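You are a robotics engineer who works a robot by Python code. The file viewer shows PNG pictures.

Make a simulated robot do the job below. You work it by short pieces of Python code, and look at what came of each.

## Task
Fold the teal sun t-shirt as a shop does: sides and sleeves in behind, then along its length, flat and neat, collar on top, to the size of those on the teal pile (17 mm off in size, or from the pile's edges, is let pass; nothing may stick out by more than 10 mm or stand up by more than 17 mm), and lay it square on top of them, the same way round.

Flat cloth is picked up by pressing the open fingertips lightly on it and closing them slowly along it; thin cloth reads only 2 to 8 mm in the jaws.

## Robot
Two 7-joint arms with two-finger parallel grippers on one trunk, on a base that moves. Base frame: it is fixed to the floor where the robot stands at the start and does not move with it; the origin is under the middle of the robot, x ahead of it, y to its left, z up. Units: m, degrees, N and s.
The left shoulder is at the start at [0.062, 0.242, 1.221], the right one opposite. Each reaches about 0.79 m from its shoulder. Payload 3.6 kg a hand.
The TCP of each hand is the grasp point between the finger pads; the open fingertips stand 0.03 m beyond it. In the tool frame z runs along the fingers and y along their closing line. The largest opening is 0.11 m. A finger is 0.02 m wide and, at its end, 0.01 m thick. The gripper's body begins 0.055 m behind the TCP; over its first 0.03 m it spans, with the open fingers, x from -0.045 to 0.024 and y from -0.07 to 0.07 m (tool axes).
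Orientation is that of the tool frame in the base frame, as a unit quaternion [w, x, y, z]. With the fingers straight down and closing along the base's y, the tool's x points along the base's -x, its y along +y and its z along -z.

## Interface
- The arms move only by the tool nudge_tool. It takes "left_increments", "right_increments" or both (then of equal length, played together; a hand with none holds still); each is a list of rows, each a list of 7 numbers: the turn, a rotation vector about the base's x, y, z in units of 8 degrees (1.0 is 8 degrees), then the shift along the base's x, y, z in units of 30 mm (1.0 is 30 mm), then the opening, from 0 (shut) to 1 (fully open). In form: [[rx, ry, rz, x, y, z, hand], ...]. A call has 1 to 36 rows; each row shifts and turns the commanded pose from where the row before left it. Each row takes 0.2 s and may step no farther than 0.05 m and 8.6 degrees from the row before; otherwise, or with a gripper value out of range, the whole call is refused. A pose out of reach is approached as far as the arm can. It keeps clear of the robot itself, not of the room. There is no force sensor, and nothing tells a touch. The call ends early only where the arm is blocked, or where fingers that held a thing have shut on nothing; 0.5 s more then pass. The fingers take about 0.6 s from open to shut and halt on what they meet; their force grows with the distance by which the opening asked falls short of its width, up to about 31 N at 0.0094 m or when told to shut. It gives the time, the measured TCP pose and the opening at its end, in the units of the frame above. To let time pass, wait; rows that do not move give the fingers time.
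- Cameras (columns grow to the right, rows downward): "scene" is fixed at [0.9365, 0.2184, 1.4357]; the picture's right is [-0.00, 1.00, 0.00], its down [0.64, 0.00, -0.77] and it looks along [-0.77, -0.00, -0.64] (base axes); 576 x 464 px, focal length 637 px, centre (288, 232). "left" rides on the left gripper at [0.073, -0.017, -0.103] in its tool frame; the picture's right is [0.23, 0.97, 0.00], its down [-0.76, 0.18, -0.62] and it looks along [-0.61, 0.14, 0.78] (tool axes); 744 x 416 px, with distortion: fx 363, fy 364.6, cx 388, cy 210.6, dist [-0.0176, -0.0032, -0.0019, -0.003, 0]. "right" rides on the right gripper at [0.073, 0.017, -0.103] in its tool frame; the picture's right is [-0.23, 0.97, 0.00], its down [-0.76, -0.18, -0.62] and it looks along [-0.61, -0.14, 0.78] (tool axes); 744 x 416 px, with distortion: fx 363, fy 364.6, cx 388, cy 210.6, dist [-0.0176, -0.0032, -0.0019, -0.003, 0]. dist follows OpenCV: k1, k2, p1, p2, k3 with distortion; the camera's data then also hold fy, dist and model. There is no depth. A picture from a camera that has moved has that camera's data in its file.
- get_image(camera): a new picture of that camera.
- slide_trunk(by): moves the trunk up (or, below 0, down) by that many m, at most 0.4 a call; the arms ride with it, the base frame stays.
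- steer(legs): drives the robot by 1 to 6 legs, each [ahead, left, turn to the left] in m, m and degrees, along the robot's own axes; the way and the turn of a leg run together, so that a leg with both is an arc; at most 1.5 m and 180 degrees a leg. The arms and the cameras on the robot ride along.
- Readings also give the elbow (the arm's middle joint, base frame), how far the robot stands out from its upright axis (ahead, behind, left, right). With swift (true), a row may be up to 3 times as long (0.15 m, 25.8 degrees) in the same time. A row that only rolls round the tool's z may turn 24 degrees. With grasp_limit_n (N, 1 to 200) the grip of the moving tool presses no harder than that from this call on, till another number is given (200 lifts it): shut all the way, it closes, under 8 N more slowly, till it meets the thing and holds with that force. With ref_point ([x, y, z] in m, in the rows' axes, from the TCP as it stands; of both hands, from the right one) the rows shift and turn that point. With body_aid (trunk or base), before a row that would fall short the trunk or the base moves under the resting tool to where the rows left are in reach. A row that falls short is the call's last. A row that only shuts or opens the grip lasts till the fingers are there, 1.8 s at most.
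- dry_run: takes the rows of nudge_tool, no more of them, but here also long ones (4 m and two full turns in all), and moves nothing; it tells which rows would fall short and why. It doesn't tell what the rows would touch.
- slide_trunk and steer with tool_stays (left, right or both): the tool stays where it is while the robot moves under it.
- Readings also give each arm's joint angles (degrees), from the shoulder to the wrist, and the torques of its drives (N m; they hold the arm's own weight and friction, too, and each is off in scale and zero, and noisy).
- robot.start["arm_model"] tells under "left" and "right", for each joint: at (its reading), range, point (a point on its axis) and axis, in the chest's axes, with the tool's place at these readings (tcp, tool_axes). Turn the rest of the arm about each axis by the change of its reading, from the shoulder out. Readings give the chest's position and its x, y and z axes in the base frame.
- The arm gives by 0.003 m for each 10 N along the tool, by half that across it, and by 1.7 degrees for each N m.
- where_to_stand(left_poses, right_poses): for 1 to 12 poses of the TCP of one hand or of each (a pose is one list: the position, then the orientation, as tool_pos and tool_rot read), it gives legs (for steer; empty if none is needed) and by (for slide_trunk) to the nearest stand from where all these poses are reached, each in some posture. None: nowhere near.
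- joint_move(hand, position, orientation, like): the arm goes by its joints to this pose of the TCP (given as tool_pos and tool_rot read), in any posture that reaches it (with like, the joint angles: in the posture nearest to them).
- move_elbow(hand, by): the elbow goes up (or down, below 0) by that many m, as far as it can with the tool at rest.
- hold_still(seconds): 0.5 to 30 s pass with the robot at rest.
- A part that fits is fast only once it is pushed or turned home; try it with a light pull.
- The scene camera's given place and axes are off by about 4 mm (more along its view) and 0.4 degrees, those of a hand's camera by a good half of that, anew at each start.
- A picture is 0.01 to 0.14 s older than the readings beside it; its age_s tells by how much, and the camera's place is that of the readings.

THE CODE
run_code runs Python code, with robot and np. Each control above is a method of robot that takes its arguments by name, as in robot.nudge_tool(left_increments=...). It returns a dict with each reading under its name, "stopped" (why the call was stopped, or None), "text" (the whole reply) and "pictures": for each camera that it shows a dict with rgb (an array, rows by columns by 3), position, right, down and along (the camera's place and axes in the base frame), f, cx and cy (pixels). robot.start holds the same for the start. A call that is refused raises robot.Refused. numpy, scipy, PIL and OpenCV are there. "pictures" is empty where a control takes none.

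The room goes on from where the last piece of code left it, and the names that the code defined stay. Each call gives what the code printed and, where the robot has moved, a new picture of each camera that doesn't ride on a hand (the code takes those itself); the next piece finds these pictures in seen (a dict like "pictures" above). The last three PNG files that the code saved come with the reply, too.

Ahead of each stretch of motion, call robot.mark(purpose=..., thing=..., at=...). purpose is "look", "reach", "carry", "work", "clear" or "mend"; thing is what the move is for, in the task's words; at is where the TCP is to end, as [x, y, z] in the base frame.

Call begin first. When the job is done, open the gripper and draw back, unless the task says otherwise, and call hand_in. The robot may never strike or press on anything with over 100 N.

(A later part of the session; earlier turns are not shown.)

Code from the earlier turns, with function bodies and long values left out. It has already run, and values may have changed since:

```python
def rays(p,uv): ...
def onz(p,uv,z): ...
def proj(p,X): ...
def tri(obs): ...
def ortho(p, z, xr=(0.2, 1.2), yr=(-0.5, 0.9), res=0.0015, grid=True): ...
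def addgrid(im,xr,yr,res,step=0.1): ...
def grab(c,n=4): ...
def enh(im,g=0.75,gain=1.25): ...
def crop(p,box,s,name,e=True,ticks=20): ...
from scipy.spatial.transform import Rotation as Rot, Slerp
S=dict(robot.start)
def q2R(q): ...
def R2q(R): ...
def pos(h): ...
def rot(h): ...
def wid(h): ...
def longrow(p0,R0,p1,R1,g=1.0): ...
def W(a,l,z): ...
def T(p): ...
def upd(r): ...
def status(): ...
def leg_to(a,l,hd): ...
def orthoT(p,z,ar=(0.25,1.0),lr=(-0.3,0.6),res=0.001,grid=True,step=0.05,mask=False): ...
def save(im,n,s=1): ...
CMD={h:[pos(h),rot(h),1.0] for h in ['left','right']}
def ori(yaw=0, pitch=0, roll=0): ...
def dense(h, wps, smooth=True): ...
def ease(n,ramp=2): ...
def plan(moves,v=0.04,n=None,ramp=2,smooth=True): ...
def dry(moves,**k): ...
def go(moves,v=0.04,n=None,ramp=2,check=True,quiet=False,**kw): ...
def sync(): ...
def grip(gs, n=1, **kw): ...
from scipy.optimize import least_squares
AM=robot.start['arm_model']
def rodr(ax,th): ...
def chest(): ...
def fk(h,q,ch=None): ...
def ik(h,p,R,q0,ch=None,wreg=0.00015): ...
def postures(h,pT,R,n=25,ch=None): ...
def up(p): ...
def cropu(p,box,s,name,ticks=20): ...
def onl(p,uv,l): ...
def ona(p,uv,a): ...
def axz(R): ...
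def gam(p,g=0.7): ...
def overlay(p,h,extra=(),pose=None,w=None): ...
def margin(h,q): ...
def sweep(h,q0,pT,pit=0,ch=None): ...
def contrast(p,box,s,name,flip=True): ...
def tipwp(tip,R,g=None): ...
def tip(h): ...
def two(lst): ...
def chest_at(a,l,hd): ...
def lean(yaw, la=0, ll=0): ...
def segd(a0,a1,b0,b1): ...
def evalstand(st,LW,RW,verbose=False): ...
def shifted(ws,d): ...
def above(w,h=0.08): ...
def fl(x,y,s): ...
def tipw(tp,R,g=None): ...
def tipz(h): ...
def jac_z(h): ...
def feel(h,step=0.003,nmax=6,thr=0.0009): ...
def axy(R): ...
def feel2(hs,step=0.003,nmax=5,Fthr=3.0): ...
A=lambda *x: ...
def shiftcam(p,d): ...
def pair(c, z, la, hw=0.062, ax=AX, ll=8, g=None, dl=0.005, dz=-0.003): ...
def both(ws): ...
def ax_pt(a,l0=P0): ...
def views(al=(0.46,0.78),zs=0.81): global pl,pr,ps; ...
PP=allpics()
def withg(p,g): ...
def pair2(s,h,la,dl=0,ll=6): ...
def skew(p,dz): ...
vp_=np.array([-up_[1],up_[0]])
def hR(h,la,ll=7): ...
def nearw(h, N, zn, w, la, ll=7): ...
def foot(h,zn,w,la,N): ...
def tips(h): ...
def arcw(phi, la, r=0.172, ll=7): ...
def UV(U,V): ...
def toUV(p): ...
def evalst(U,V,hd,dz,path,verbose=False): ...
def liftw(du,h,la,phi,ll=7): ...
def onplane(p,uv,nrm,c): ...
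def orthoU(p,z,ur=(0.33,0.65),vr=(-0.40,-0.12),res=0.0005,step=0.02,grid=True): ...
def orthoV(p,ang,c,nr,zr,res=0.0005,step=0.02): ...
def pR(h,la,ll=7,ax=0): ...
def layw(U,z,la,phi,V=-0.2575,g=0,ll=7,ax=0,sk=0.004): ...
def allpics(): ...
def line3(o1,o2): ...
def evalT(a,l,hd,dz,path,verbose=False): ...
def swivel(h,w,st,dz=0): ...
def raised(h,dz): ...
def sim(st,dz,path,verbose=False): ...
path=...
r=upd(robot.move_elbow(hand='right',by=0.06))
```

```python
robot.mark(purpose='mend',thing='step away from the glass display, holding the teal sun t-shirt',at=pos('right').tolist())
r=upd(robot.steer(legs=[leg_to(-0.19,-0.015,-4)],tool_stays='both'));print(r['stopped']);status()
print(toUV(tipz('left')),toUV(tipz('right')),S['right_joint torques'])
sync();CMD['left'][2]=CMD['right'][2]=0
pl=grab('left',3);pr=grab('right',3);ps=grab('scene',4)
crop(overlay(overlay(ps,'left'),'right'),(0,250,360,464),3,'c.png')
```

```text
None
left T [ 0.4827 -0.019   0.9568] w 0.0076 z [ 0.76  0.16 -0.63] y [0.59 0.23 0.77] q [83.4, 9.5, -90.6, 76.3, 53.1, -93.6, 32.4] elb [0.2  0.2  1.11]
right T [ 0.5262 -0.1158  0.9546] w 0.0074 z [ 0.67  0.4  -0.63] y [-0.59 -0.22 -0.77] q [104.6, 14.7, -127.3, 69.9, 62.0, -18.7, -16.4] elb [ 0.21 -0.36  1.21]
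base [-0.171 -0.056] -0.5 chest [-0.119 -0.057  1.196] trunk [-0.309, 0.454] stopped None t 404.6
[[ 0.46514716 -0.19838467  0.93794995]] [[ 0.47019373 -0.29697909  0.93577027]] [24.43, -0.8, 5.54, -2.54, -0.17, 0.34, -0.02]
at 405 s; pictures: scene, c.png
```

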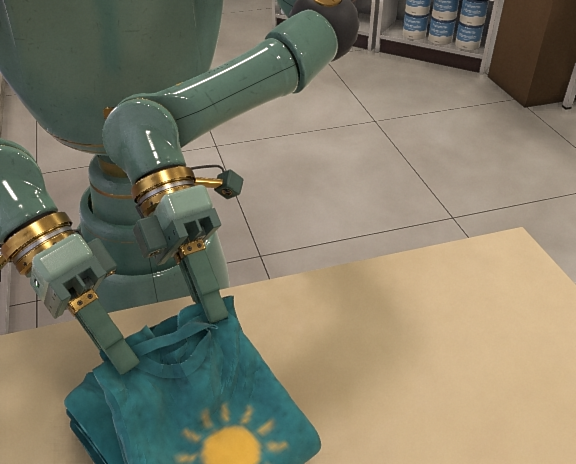

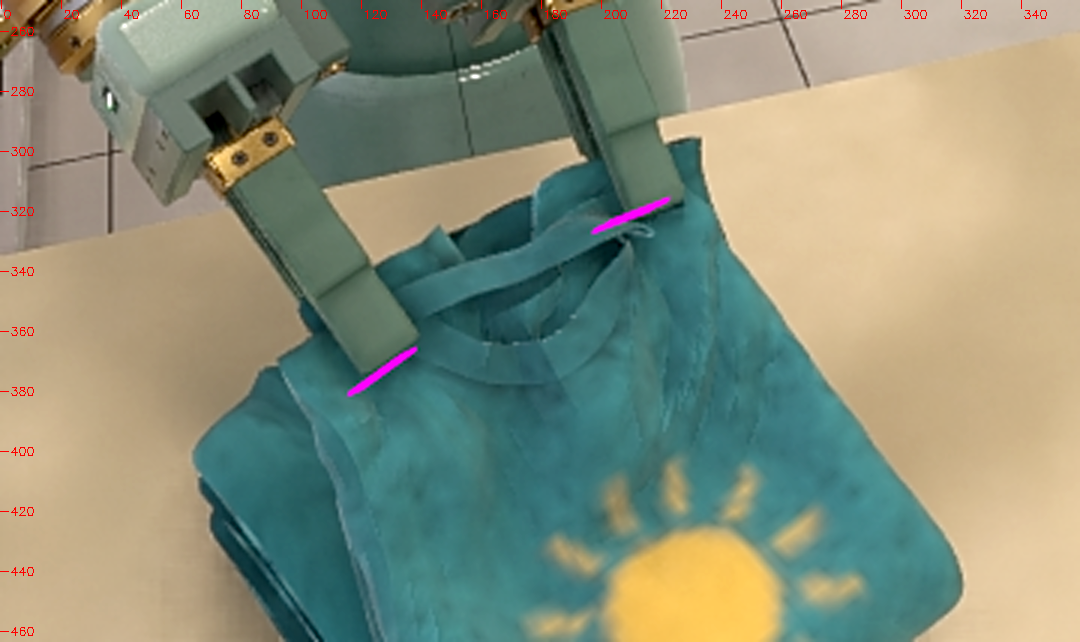

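```python
print(S['text'][:200] if 'text' in S else '')
def simhere(path,verbose=True):
    q={h:np.array(S[h+'_joint angles']) for h in('left','right')};ch=chest()
    for wl,wr in path:
        es=[]
        for h,w in(('left',wl),('right',wr)):
            if w is None: continue
            q[h],e,ea=ik(h,W(*w[0]),w[1],q[h],ch);es.append(round(e,3))
        print(q['left'].round(0),q['right'].round(0),T(fk('right',q['right'],ch)[2][3]).round(3),es)
path=[layw(0.46,0.92,54,25),layw(0.45,0.905,58,18),layw(0.44,0.885,62,10),layw(0.43,0.87,65,3),layw(0.41,0.873,65,3),layw(0.39,0.877,65,3),layw(0.365,0.885,65,3),layw(0.37,0.92,45,3),layw(0.39,0.87,35,3)]
simhere(path)
print(dry(both(path[:7])))
```

```text
clock: 404.6
left_tool_pos: [0.4669, 0.1238, 0.9568]
left_tool_rot: [0.237, 0.417, 0.8, 0.36]
left_gripper_width: 0.0076
left_joint angles: [83.4, 9.5, -90.6, 76.3, 53.1, -93.6, 32.4]
left_joint torqu
[ 81.   9. -93.  77.  49. -95.  37.] [  97.   22. -117.   74.   45.  -23.  -11.] [ 0.197 -0.393  1.175] [np.float64(0.0), np.float64(0.0)]
[ 79.   8. -95.  78.  43. -97.  42.] [  88.   26. -107.   77.   31.  -26.   -6.] [ 0.185 -0.412  1.136] [np.float64(0.0), np.float64(0.0)]
[ 76.   7. -98.  77.  37. -99.  46.] [ 79.  28. -99.  79.  16. -27.  -3.] [ 0.169 -0.423  1.095] [np.float64(0.0), np.float64(0.0)]
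[  74.    5. -100.   76.   33. -100.   50.] [ 72.  29. -92.  79.   6. -27.  -0.] [ 0.153 -0.429  1.065] [np.float64(0.0), np.float64(0.0)]
[  72.    6.  -99.   80.   34. -106.   52.] [ 71.  33. -92.  85.   5. -30.   1.] [ 0.143 -0.446  1.064] [np.float64(0.0), np.float64(0.0)]
[  71.    6.  -98.   84.   35. -111.   54.] [ 70.  36. -91.  91.   5. -33.   1.] [ 0.134 -0.462  1.065] [np.float64(0.0), np.float64(0.0)]
[  69.    5.  -96.   88.   37. -118.   55.] [ 69.  40. -91.  98.   6. -36.   2.] [ 0.121 -0.481  1.068] [np.float64(0.0), np.float64(0.0)]
[  74.    8.  -82.   92.   60. -117.   45.] [  90.   37. -101.   97.   59.  -46.  -21.] [ 0.161 -0.465  1.152] [np.float64(0.0), np.float64(0.0)]
[  72.    9.  -81.   81.   61. -102.   33.] [  88.   28. -102.   80.   78.  -47.  -37.] [ 0.182 -0.422  1.138] [np.float64(0.0), np.float64(0.0)]
dry 6 rows: every row is in reach
True
at 405 s; pictures: scene
```

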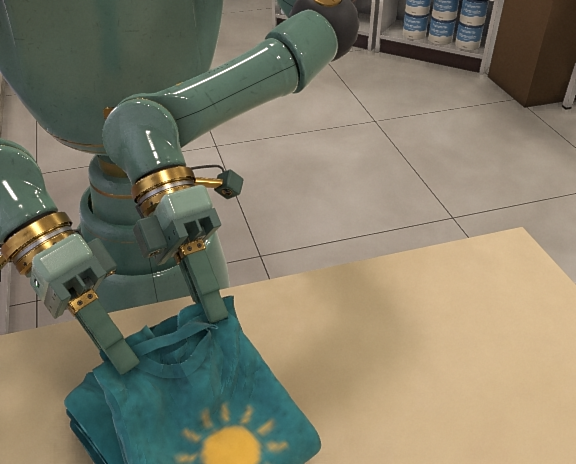

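```python
r=upd(robot.steer(legs=[leg_to(-0.205,0.005,-5)],tool_stays='both'));print(r['stopped']);status()
print(toUV(tipz('left')),toUV(tipz('right')))
sync();CMD['left'][2]=CMD['right'][2]=0
simhere(path)
```

```text
None
left T [ 0.4825 -0.0168  0.9565] w 0.0076 z [ 0.76  0.16 -0.63] y [0.59 0.23 0.77] q [83.6, 6.6, -90.1, 70.3, 53.0, -92.1, 31.3] elb [0.2  0.2  1.12]
right T [ 0.525  -0.1136  0.9542] w 0.0074 z [ 0.67  0.39 -0.63] y [-0.6  -0.23 -0.77] q [108.5, 7.9, -140.8, 63.3, 78.6, -6.2, -28.4] elb [ 0.19 -0.31  1.23]
base [-0.185 -0.031] -2.0 chest [-0.134 -0.033  1.196] trunk [-0.309, 0.454] stopped None t 406.2
[[ 0.46573565 -0.19631172  0.93760625]] [[ 0.46983198 -0.29450887  0.93526373]]
[ 82.   6. -92.  71.  48. -94.  36.] [  98.   19. -121.   68.   54.  -15.  -21.] [ 0.177 -0.365  1.181] [np.float64(0.0), np.float64(0.0)]
[ 79.   5. -95.  72.  43. -95.  41.] [  88.   24. -107.   71.   37.  -20.  -17.] [ 0.163 -0.389  1.135] [np.float64(0.0), np.float64(0.0)]
[ 76.   3. -98.  71.  38. -97.  45.] [ 78.  27. -96.  73.  23. -21. -15.] [ 0.145 -0.401  1.091] [np.float64(0.0), np.float64(0.0)]
[  74.    2. -100.   70.   34.  -98.   49.] [ 70.  28. -88.  73.  12. -20. -14.] [ 0.128 -0.406  1.058] [np.float64(0.0), np.float64(0.0)]
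[  73.    2.  -99.   74.   35. -103.   51.] [ 68.  32. -87.  80.  11. -23. -13.] [ 0.116 -0.424  1.056] [np.float64(0.0), np.float64(0.0)]
[  72.    2.  -98.   78.   36. -109.   53.] [ 67.  35. -86.  86.  11. -26. -12.] [ 0.105 -0.441  1.056] [np.float64(0.0), np.float64(0.0)]
[  70.    2.  -96.   82.   37. -116.   55.] [ 66.  40. -85.  94.  11. -30. -10.] [ 0.09  -0.461  1.058] [np.float64(0.0), np.float64(0.0)]
[  75.    6.  -82.   86.   59. -115.   44.] [ 85.  36. -93.  91.  65. -46. -34.] [ 0.132 -0.447  1.132] [np.float64(0.0), np.float64(0.0)]
[  73.    5.  -81.   75.   60. -101.   32.] [ 83.  27. -93.  74.  81. -50. -48.] [ 0.154 -0.402  1.118] [np.float64(0.0), np.float64(0.0)]
at 406 s; pictures: scene
```

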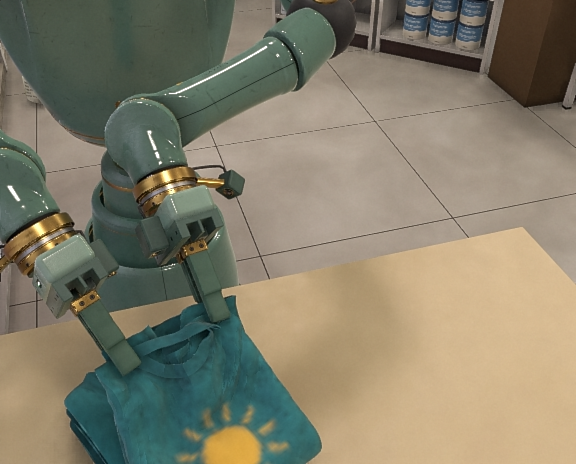

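```python
robot.mark(purpose='carry',thing='folded teal sun t-shirt onto the teal pile',at=W(*UV(0.41,-0.197),0.895).tolist())
go(both([layw(0.452,0.912,57,18),layw(0.441,0.884,63,6)]),v=0.012,ramp=2)
pl=grab('left',3);pr=grab('right',3);ps=grab('scene',4)
save(np.vstack([enh(pl['rgb']),enh(pr['rgb'])]),'h.png',1.3);crop(ps,(0,250,360,464),3,'c.png')
save(np.hstack([orthoU(PP['scene_pile'],0.848),orthoU(ps,0.866)]),'o.png',1.2)
```

```text
dry 9 rows: every row is in reach
left err mm [-0.4 -0.5 -0.4] deg 0.2
right err mm [ 0.7 -1.4  0.3] deg 0.4
left T [ 0.452  -0.0307  0.9001] w 0.0076 z [ 0.87  0.21 -0.45] y [0.42 0.16 0.89] q [75.6, 3.3, -97.7, 70.7, 35.8, -97.0, 45.5] elb [0.18 0.19 1.07]
right T [ 0.4974 -0.1424  0.8982] w 0.0074 z [ 0.78  0.44 -0.45] y [-0.42 -0.16 -0.89] q [77.2, 26.9, -95.7, 72.2, 18.1, -19.6, -11.6] elb [ 0.14 -0.4   1.09]
base [-0.185 -0.031] -2.0 chest [-0.133 -0.034  1.196] trunk [-0.309, 0.454] stopped None t 408.4
at 409 s; pictures: scene, h.png, c.png, o.png
```

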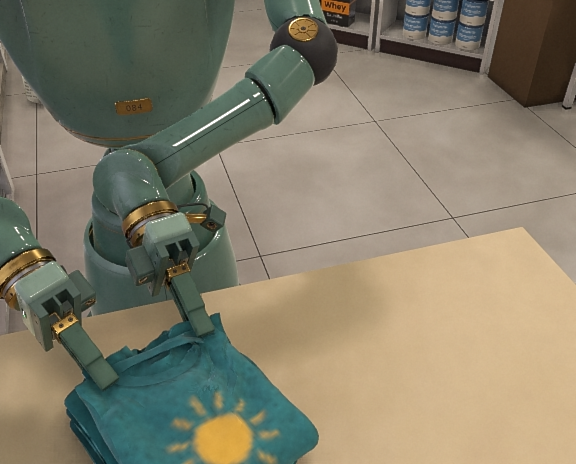

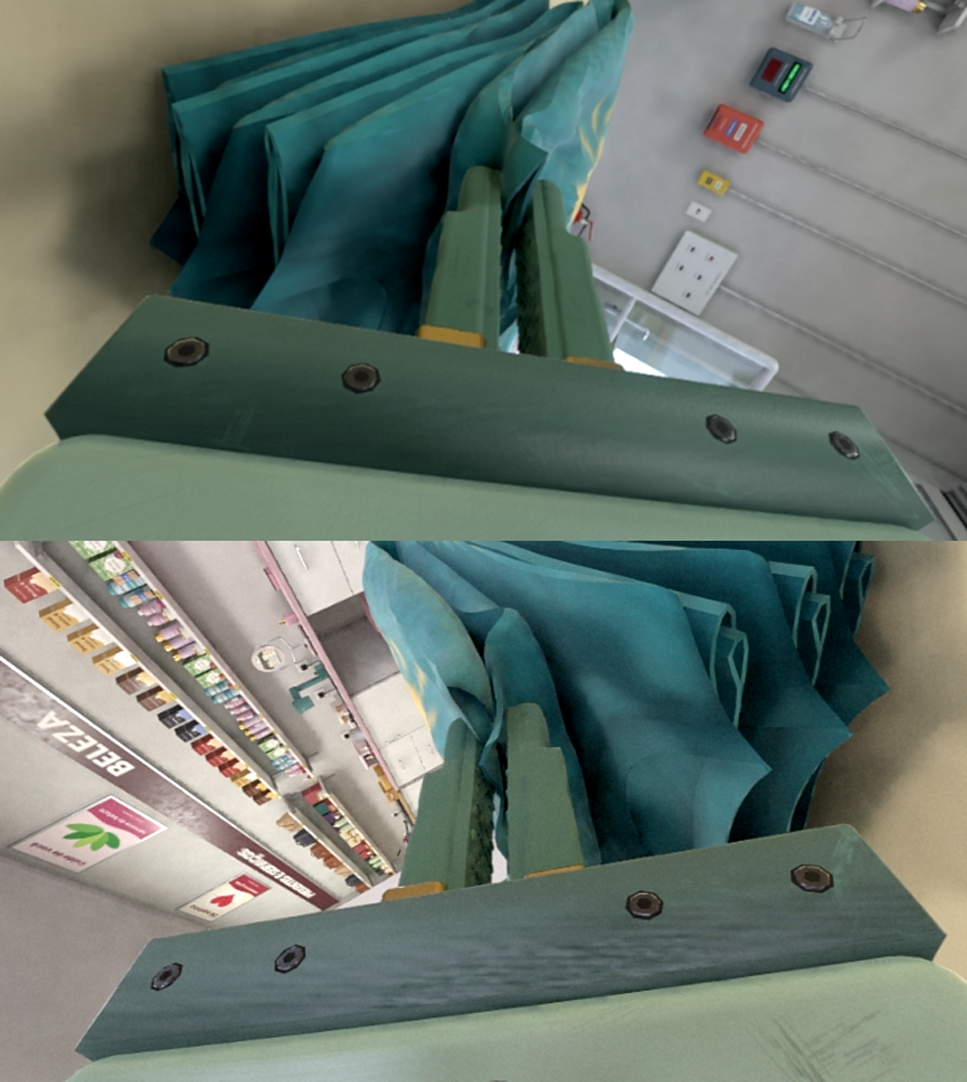

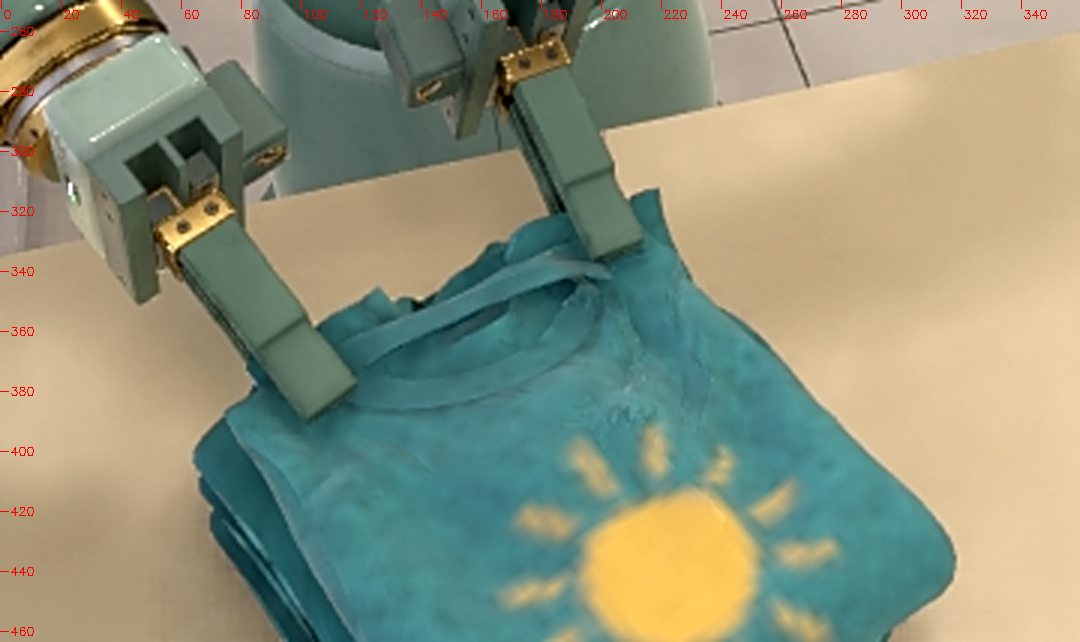

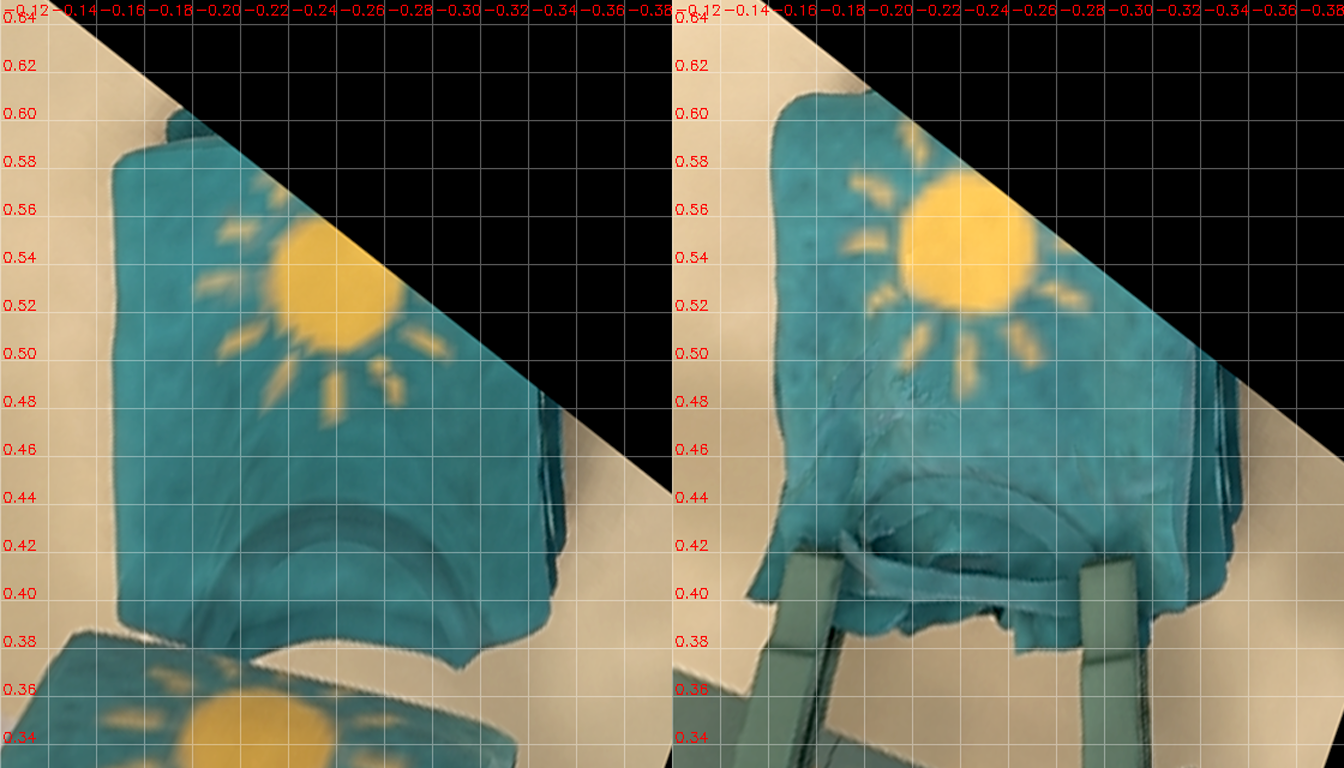

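```python
crop(pr,(260,0,720,260),2.6,'b.png');crop(pl,(100,0,520,270),2.8,'a.png')
print(toUV(tipz('left')),toUV(tipz('right')))
```

```text
[[ 0.43586146 -0.19780154  0.88666717]] [[ 0.4372004  -0.31094787  0.88477537]]
at 409 s; pictures: b.png, a.png
```

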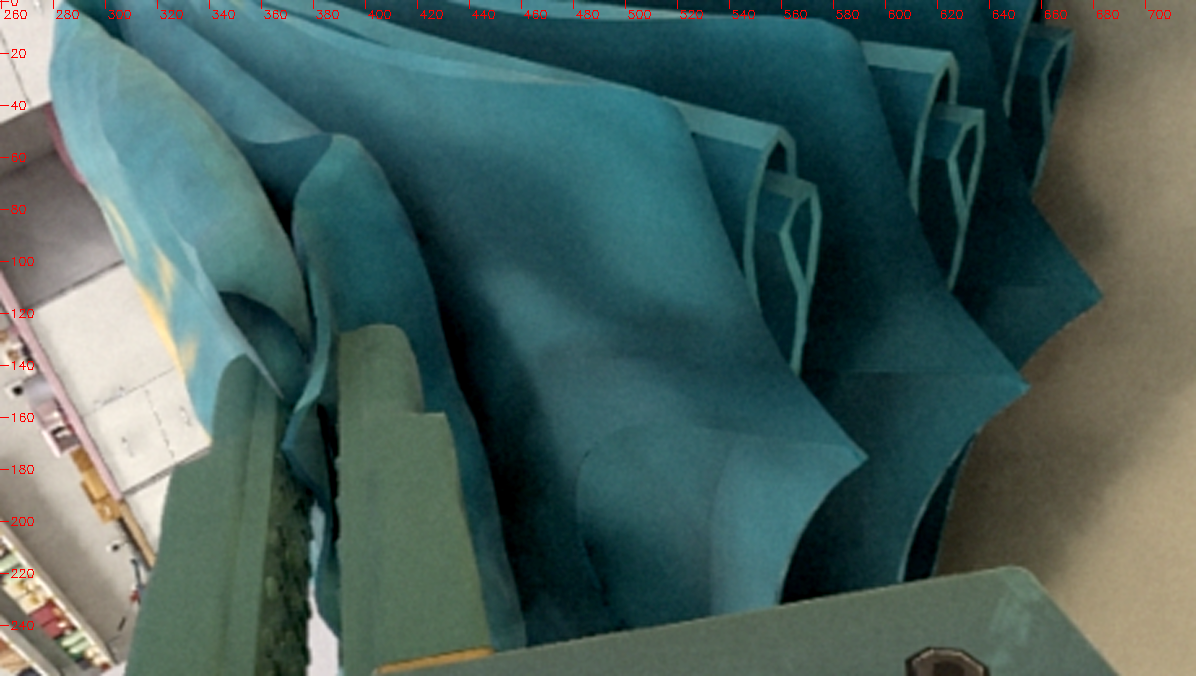

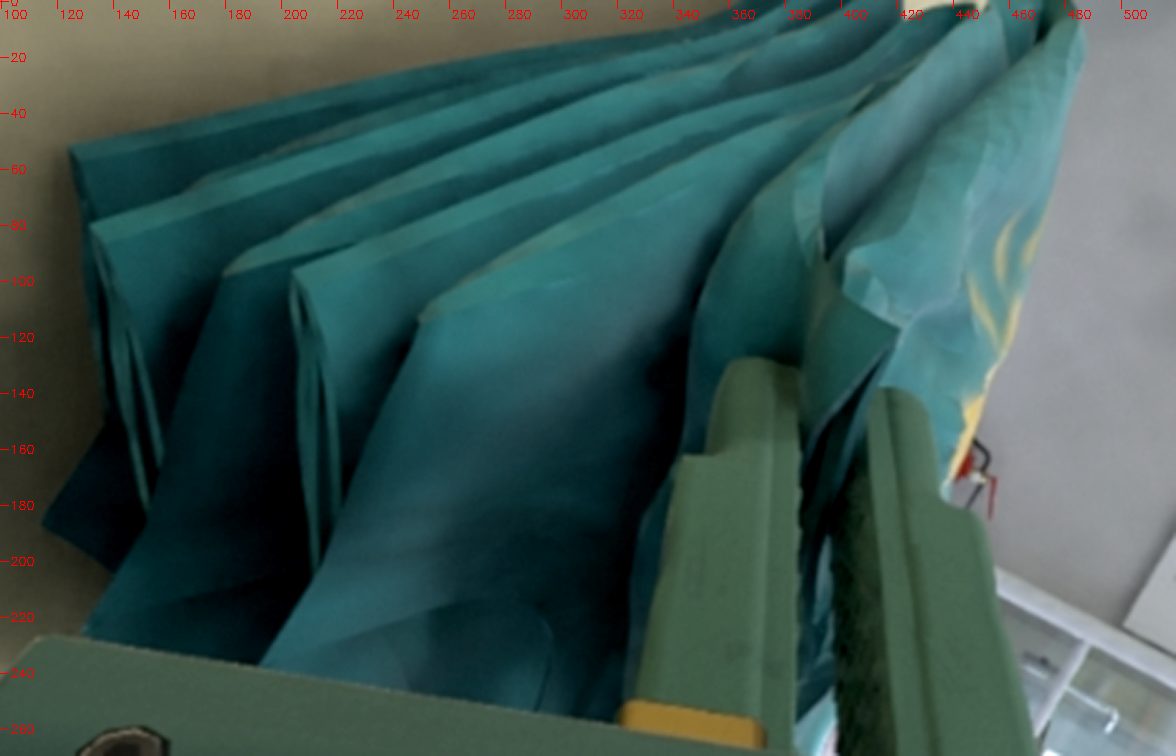

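```python
sp=PP['scene_pile']
for nm,obs in {'neckR':[(pr,(592,176)),(sp,(87,373))],'shR':[(pr,(520,40)),(sp,(65,399))],'shL':[(pl,(250,114)),(sp,(202,325))]}.items():
    X,e=tri([(p,A(*uv)) for p,uv in obs]);print(nm,toUV(T(X)).round(4),e)
def onV(p,uv,V): return toUV(onplane(p,uv,vp_,V)).round(3)
print(onV(pr,[(592,176),(655,148),(683,113)],-0.312))
print(onV(pl,[(250,114),(204,98),(180,97),(132,80),(125,52)],-0.172))
print('my packet left side',onV(pl,[(420,117),(402,91),(385,75),(420,55),(455,10),(480,20),(394,50)],-0.170))
print('my packet right side',onV(pr,[(345,112),(385,52),(352,58),(290,10),(320,40)],-0.342))
print(toUV(T(pl['position'])),toUV(T(pr['position'])))
```

```text
neckR [[ 0.371  -0.3128  0.8453]] [array([-0.8,  6.3]), array([-0.7,  1.6])]
shR [[ 0.3951 -0.3493  0.8528]] [array([-1. , 13.3]), array([-2.2,  2.5])]
shL [[ 0.3942 -0.175   0.8542]] [array([ 2.8, -9.9]), array([-2.6, -0.2])]
[[ 0.373 -0.312  0.842]
 [ 0.369 -0.312  0.819]
 [ 0.375 -0.312  0.798]]
[[ 0.386 -0.172  0.861]
 [ 0.383 -0.172  0.847]
 [ 0.379 -0.172  0.843]
 [ 0.375 -0.172  0.828]
 [ 0.384 -0.172  0.814]]
my packet left side [[ 0.423 -0.17   0.899]
 [ 0.433 -0.17   0.886]
 [ 0.439 -0.17   0.876]
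 [ 0.469 -0.17   0.877]
 [ 0.552 -0.17   0.863]
 [ 0.554 -0.17   0.879]
 [ 0.463 -0.17   0.868]]
my packet right side [[ 0.422 -0.342  0.898]
 [ 0.449 -0.342  0.869]
 [ 0.457 -0.342  0.88 ]
 [ 0.555 -0.342  0.876]
 [ 0.489 -0.342  0.881]]
[[ 0.31777214 -0.109724    0.9272    ]] [[ 0.31979092 -0.39795635  0.9231    ]]
at 409 s; pictures: none, as the robot has not moved
```

```python
robot.mark(purpose='carry',thing='folded teal sun t-shirt square on the teal pile',at=W(*UV(0.395,-0.198),0.884).tolist())
go(both([layw(0.431,0.877,66,3),layw(0.425,0.869,68,0)]),v=0.008,ramp=1)
pl=grab('left',3);pr=grab('right',3);ps=grab('scene',4)
crop(pr,(260,0,720,260),2.6,'b.png');crop(pl,(100,0,520,270),2.8,'a.png')
print(toUV(tipz('left')),toUV(tipz('right')))
save(np.hstack([orthoU(PP['scene_pile'],0.848),orthoU(ps,0.872)]),'o.png',1.2)
```

```text
dry 5 rows: every row is in reach
left err mm [ 0.5 -0.3 -0.1] deg 0.2
right err mm [-0.1 -0.7 -0.1] deg 0.2
left T [ 0.437  -0.0367  0.8831] w 0.0076 z [ 0.9   0.22 -0.37] y [0.35 0.14 0.93] q [73.3, 1.4, -101.5, 69.6, 31.6, -100.4, 51.7] elb [0.18 0.18 1.06]
right T [ 0.4807 -0.1479  0.8801] w 0.0071 z [ 0.81  0.45 -0.37] y [-0.35 -0.13 -0.93] q [65.4, 28.9, -82.9, 74.8, 2.3, -19.4, -9.8] elb [ 0.12 -0.41  1.04]
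base [-0.185 -0.031] -2.0 chest [-0.133 -0.034  1.196] trunk [-0.309, 0.454] stopped None t 411.0
[[ 0.42077954 -0.19800373  0.87199695]] [[ 0.42067632 -0.31014189  0.86903275]]
at 413 s; pictures: scene, b.png, a.png, o.png
```

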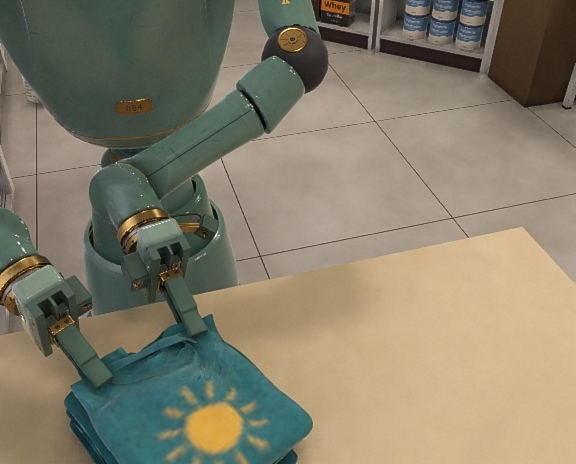

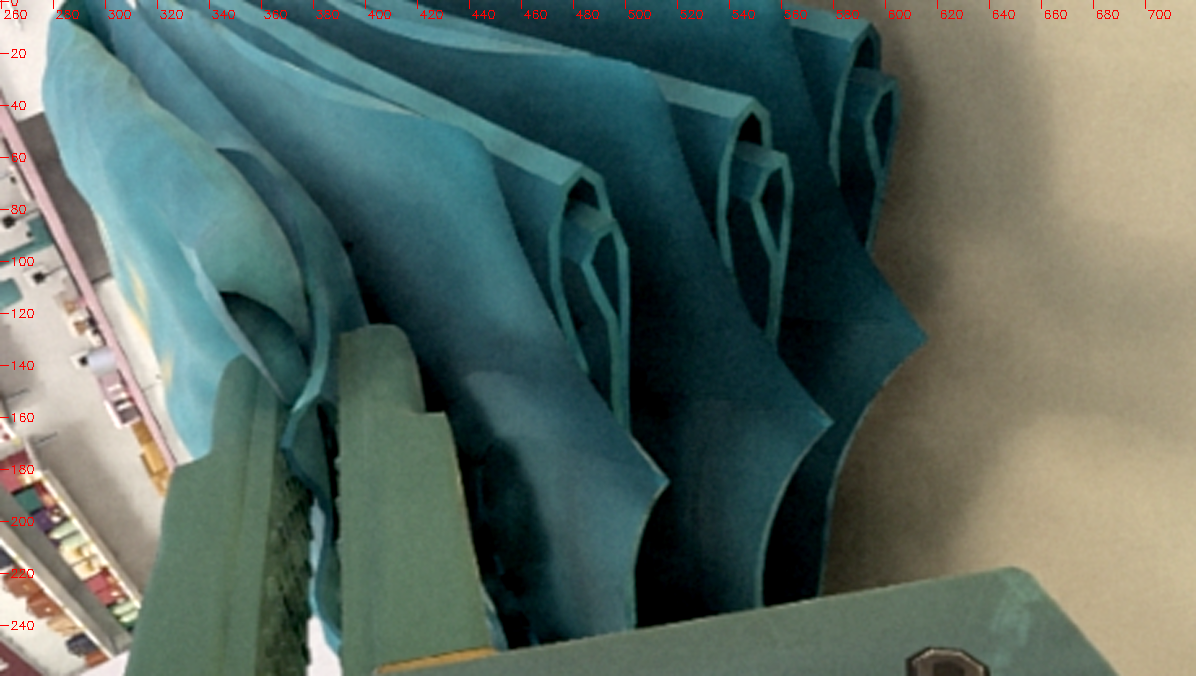

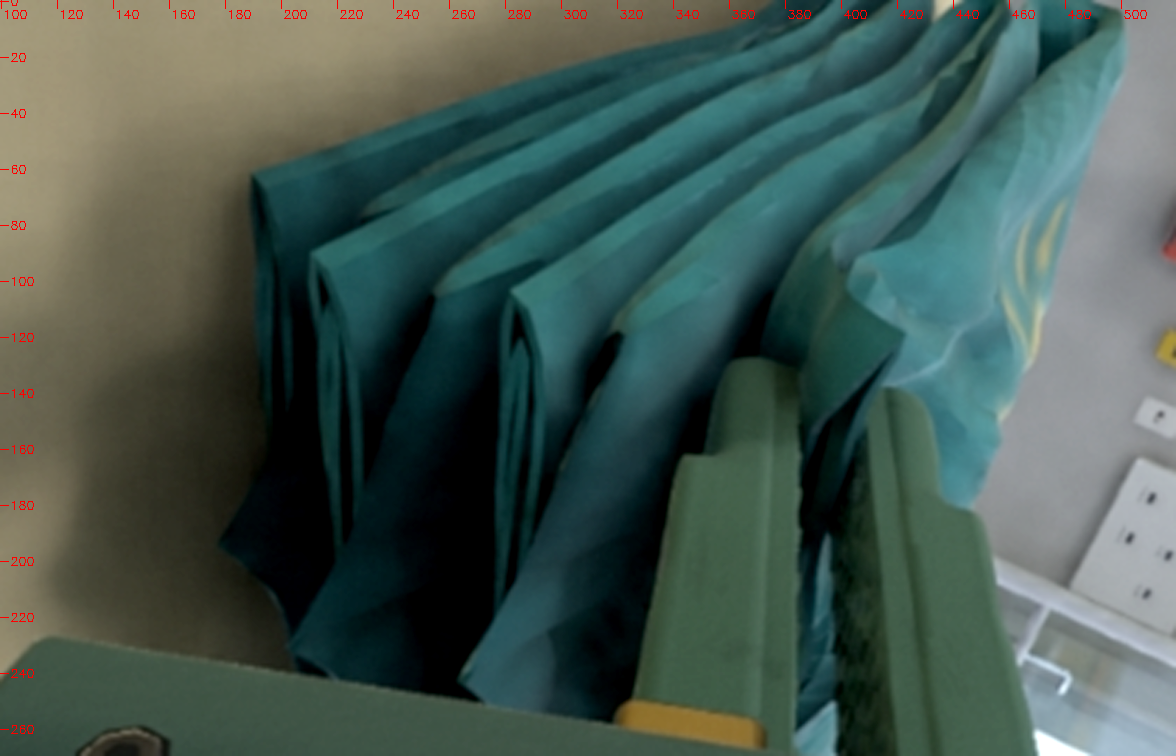

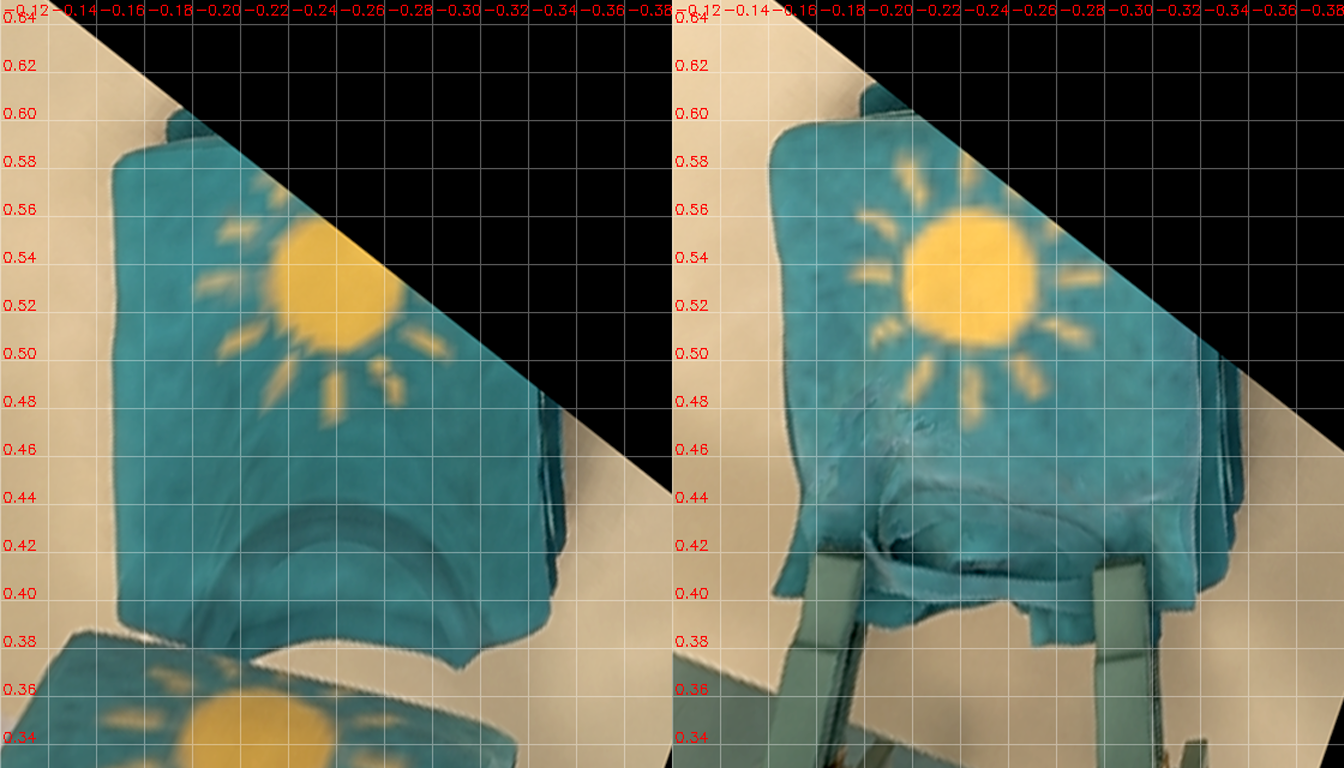

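```python
LOW={}
def upv(R):
    y=axy(R);return y*np.sign(y[2])
for h in('left','right'):
    R=CMD[h][1];LOW[h]=T(CMD[h][0])+0.03*axz(R)-upv(R)*0.0037
def loww(h,dU,dz,w,la=68,dV=0):
    R=pR(h,la);return tipw(LOW[h]+A(*UV(dU,dV),dz)+upv(R)*w/2,R,w/0.11)
robot.mark(purpose='clear',thing='teal sun t-shirt on the pile',at=W(*loww('left',0,0,0.04)[0]).tolist())
for h in CMD: CMD[h][2]=0.007/0.11
go({h:[loww(h,0,0,0.04)] for h in('left','right')},n=4,ramp=0)
pl=grab('left',3);pr=grab('right',3);ps=grab('scene',4)
crop(pr,(220,0,680,260),2.6,'b.png');crop(pl,(140,0,560,270),2.8,'a.png');crop(ps,(40,270,330,464),4,'c.png')
```

```text
dry 4 rows: every row is in reach
left err mm [ 0.5 -0.6  0.4] deg 0.2
right err mm [-0.2 -0.   0.2] deg 0.1
left T [ 0.4426 -0.0348  0.8987] w 0.0396 z [ 0.9   0.23 -0.37] y [0.35 0.14 0.93] q [74.6, 2.3, -100.1, 71.2, 32.8, -101.0, 50.0] elb [0.18 0.18 1.06]
right T [ 0.4863 -0.145   0.8955] w 0.0403 z [ 0.81  0.45 -0.37] y [-0.35 -0.14 -0.93] q [68.5, 29.0, -85.1, 75.5, 5.9, -20.4, -10.1] elb [ 0.12 -0.41  1.05]
base [-0.185 -0.031] -2.0 chest [-0.133 -0.034  1.196] trunk [-0.309, 0.454] stopped None t 414.3
at 416 s; pictures: scene, b.png, a.png, c.png
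```

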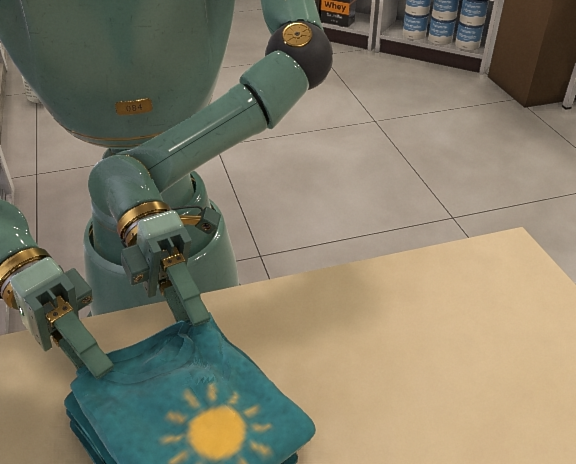

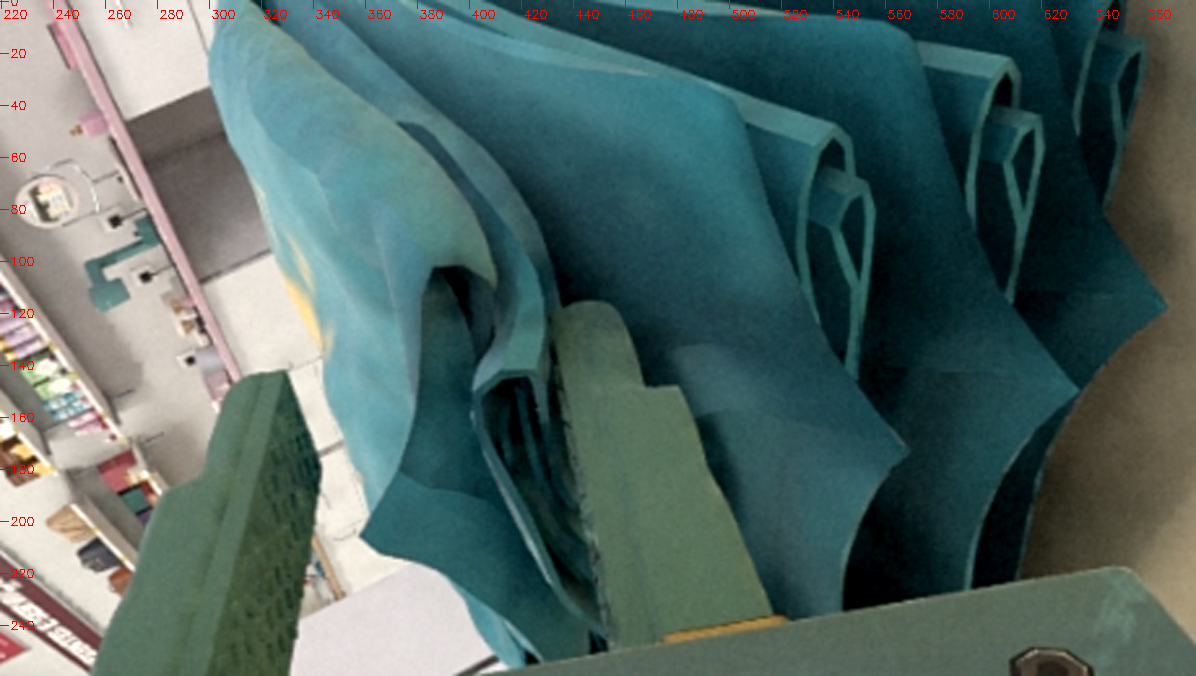

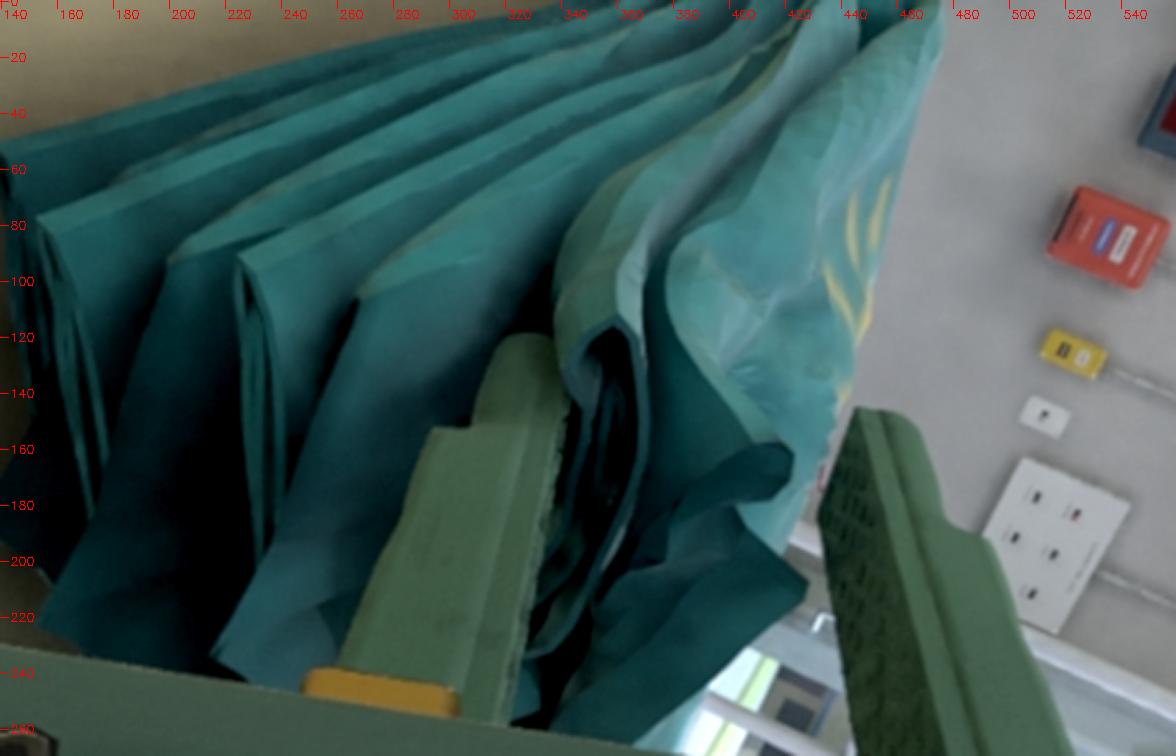

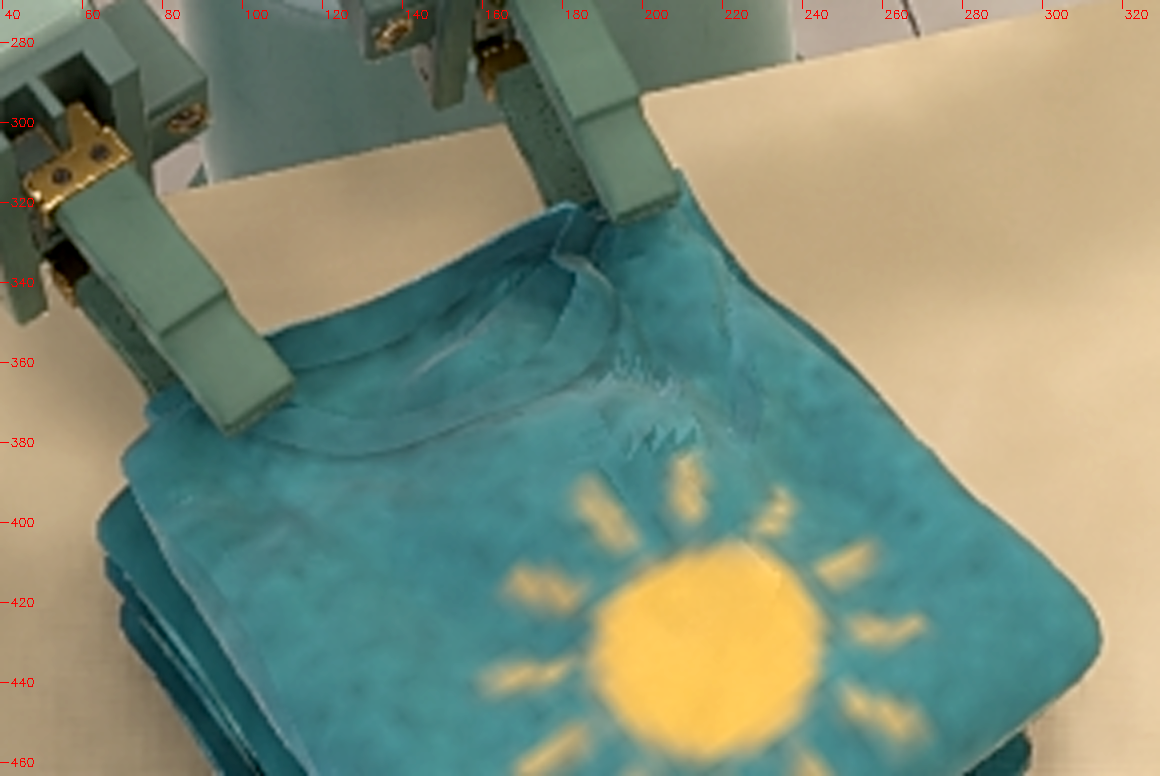

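```python
pth=[(loww('left',-0.025,-0.002,0.04),loww('right',-0.025,-0.002,0.04)),(loww('left',-0.06,-0.002,0.04,66),loww('right',-0.058,-0.002,0.04,66,dV=0.008))]
simhere(pth)
print(toUV(LOW['left']),toUV(LOW['right']))
```

```text
[  73.    2.  -99.   75.   33. -107.   53.] [ 66.  33. -84.  82.   4. -23.  -9.] [ 0.108 -0.43   1.048] [np.float64(0.0), np.float64(0.0)]
[  70.    2.  -97.   81.   36. -114.   55.] [ 65.  37. -85.  92.   8. -30.  -8.] [ 0.095 -0.451  1.052] [np.float64(0.0), np.float64(0.0)]
[[ 0.4189902  -0.19755258  0.86856942]] [[ 0.41961396 -0.3095      0.86556942]]
at 416 s; pictures: none, as the robot has not moved
```

```python
robot.mark(purpose='clear',thing='teal sun t-shirt on the pile',at=W(*pth[-1][0][0]).tolist())
go(both(pth),v=0.012,ramp=2)
pl=grab('left',3);pr=grab('right',3);ps=grab('scene',4)
crop(pr,(220,0,680,260),2.6,'b.png');crop(pl,(140,0,560,270),2.8,'a.png');crop(ps,(40,270,330,464),4,'c.png')
```

```text
dry 7 rows: every row is in reach
left err mm [-0.2 -0.3  0.1] deg 0.2
right err mm [ 0.6 -0.6  0.2] deg 0.5
left T [ 0.3871 -0.0561  0.8971] w 0.0396 z [ 0.89  0.22 -0.4 ] y [0.38 0.15 0.91] q [69.8, 2.2, -96.8, 80.7, 35.7, -114.3, 54.8] elb [0.17 0.18 1.04]
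right T [ 0.4311 -0.159   0.8942] w 0.0403 z [ 0.8   0.44 -0.4 ] y [-0.38 -0.14 -0.92] q [64.5, 37.4, -83.7, 91.5, 7.2, -29.5, -8.2] elb [ 0.09 -0.45  1.05]
base [-0.185 -0.031] -2.0 chest [-0.134 -0.034  1.197] trunk [-0.309, 0.454] stopped None t 418.0
at 418 s; pictures: scene, b.png, a.png, c.png
```

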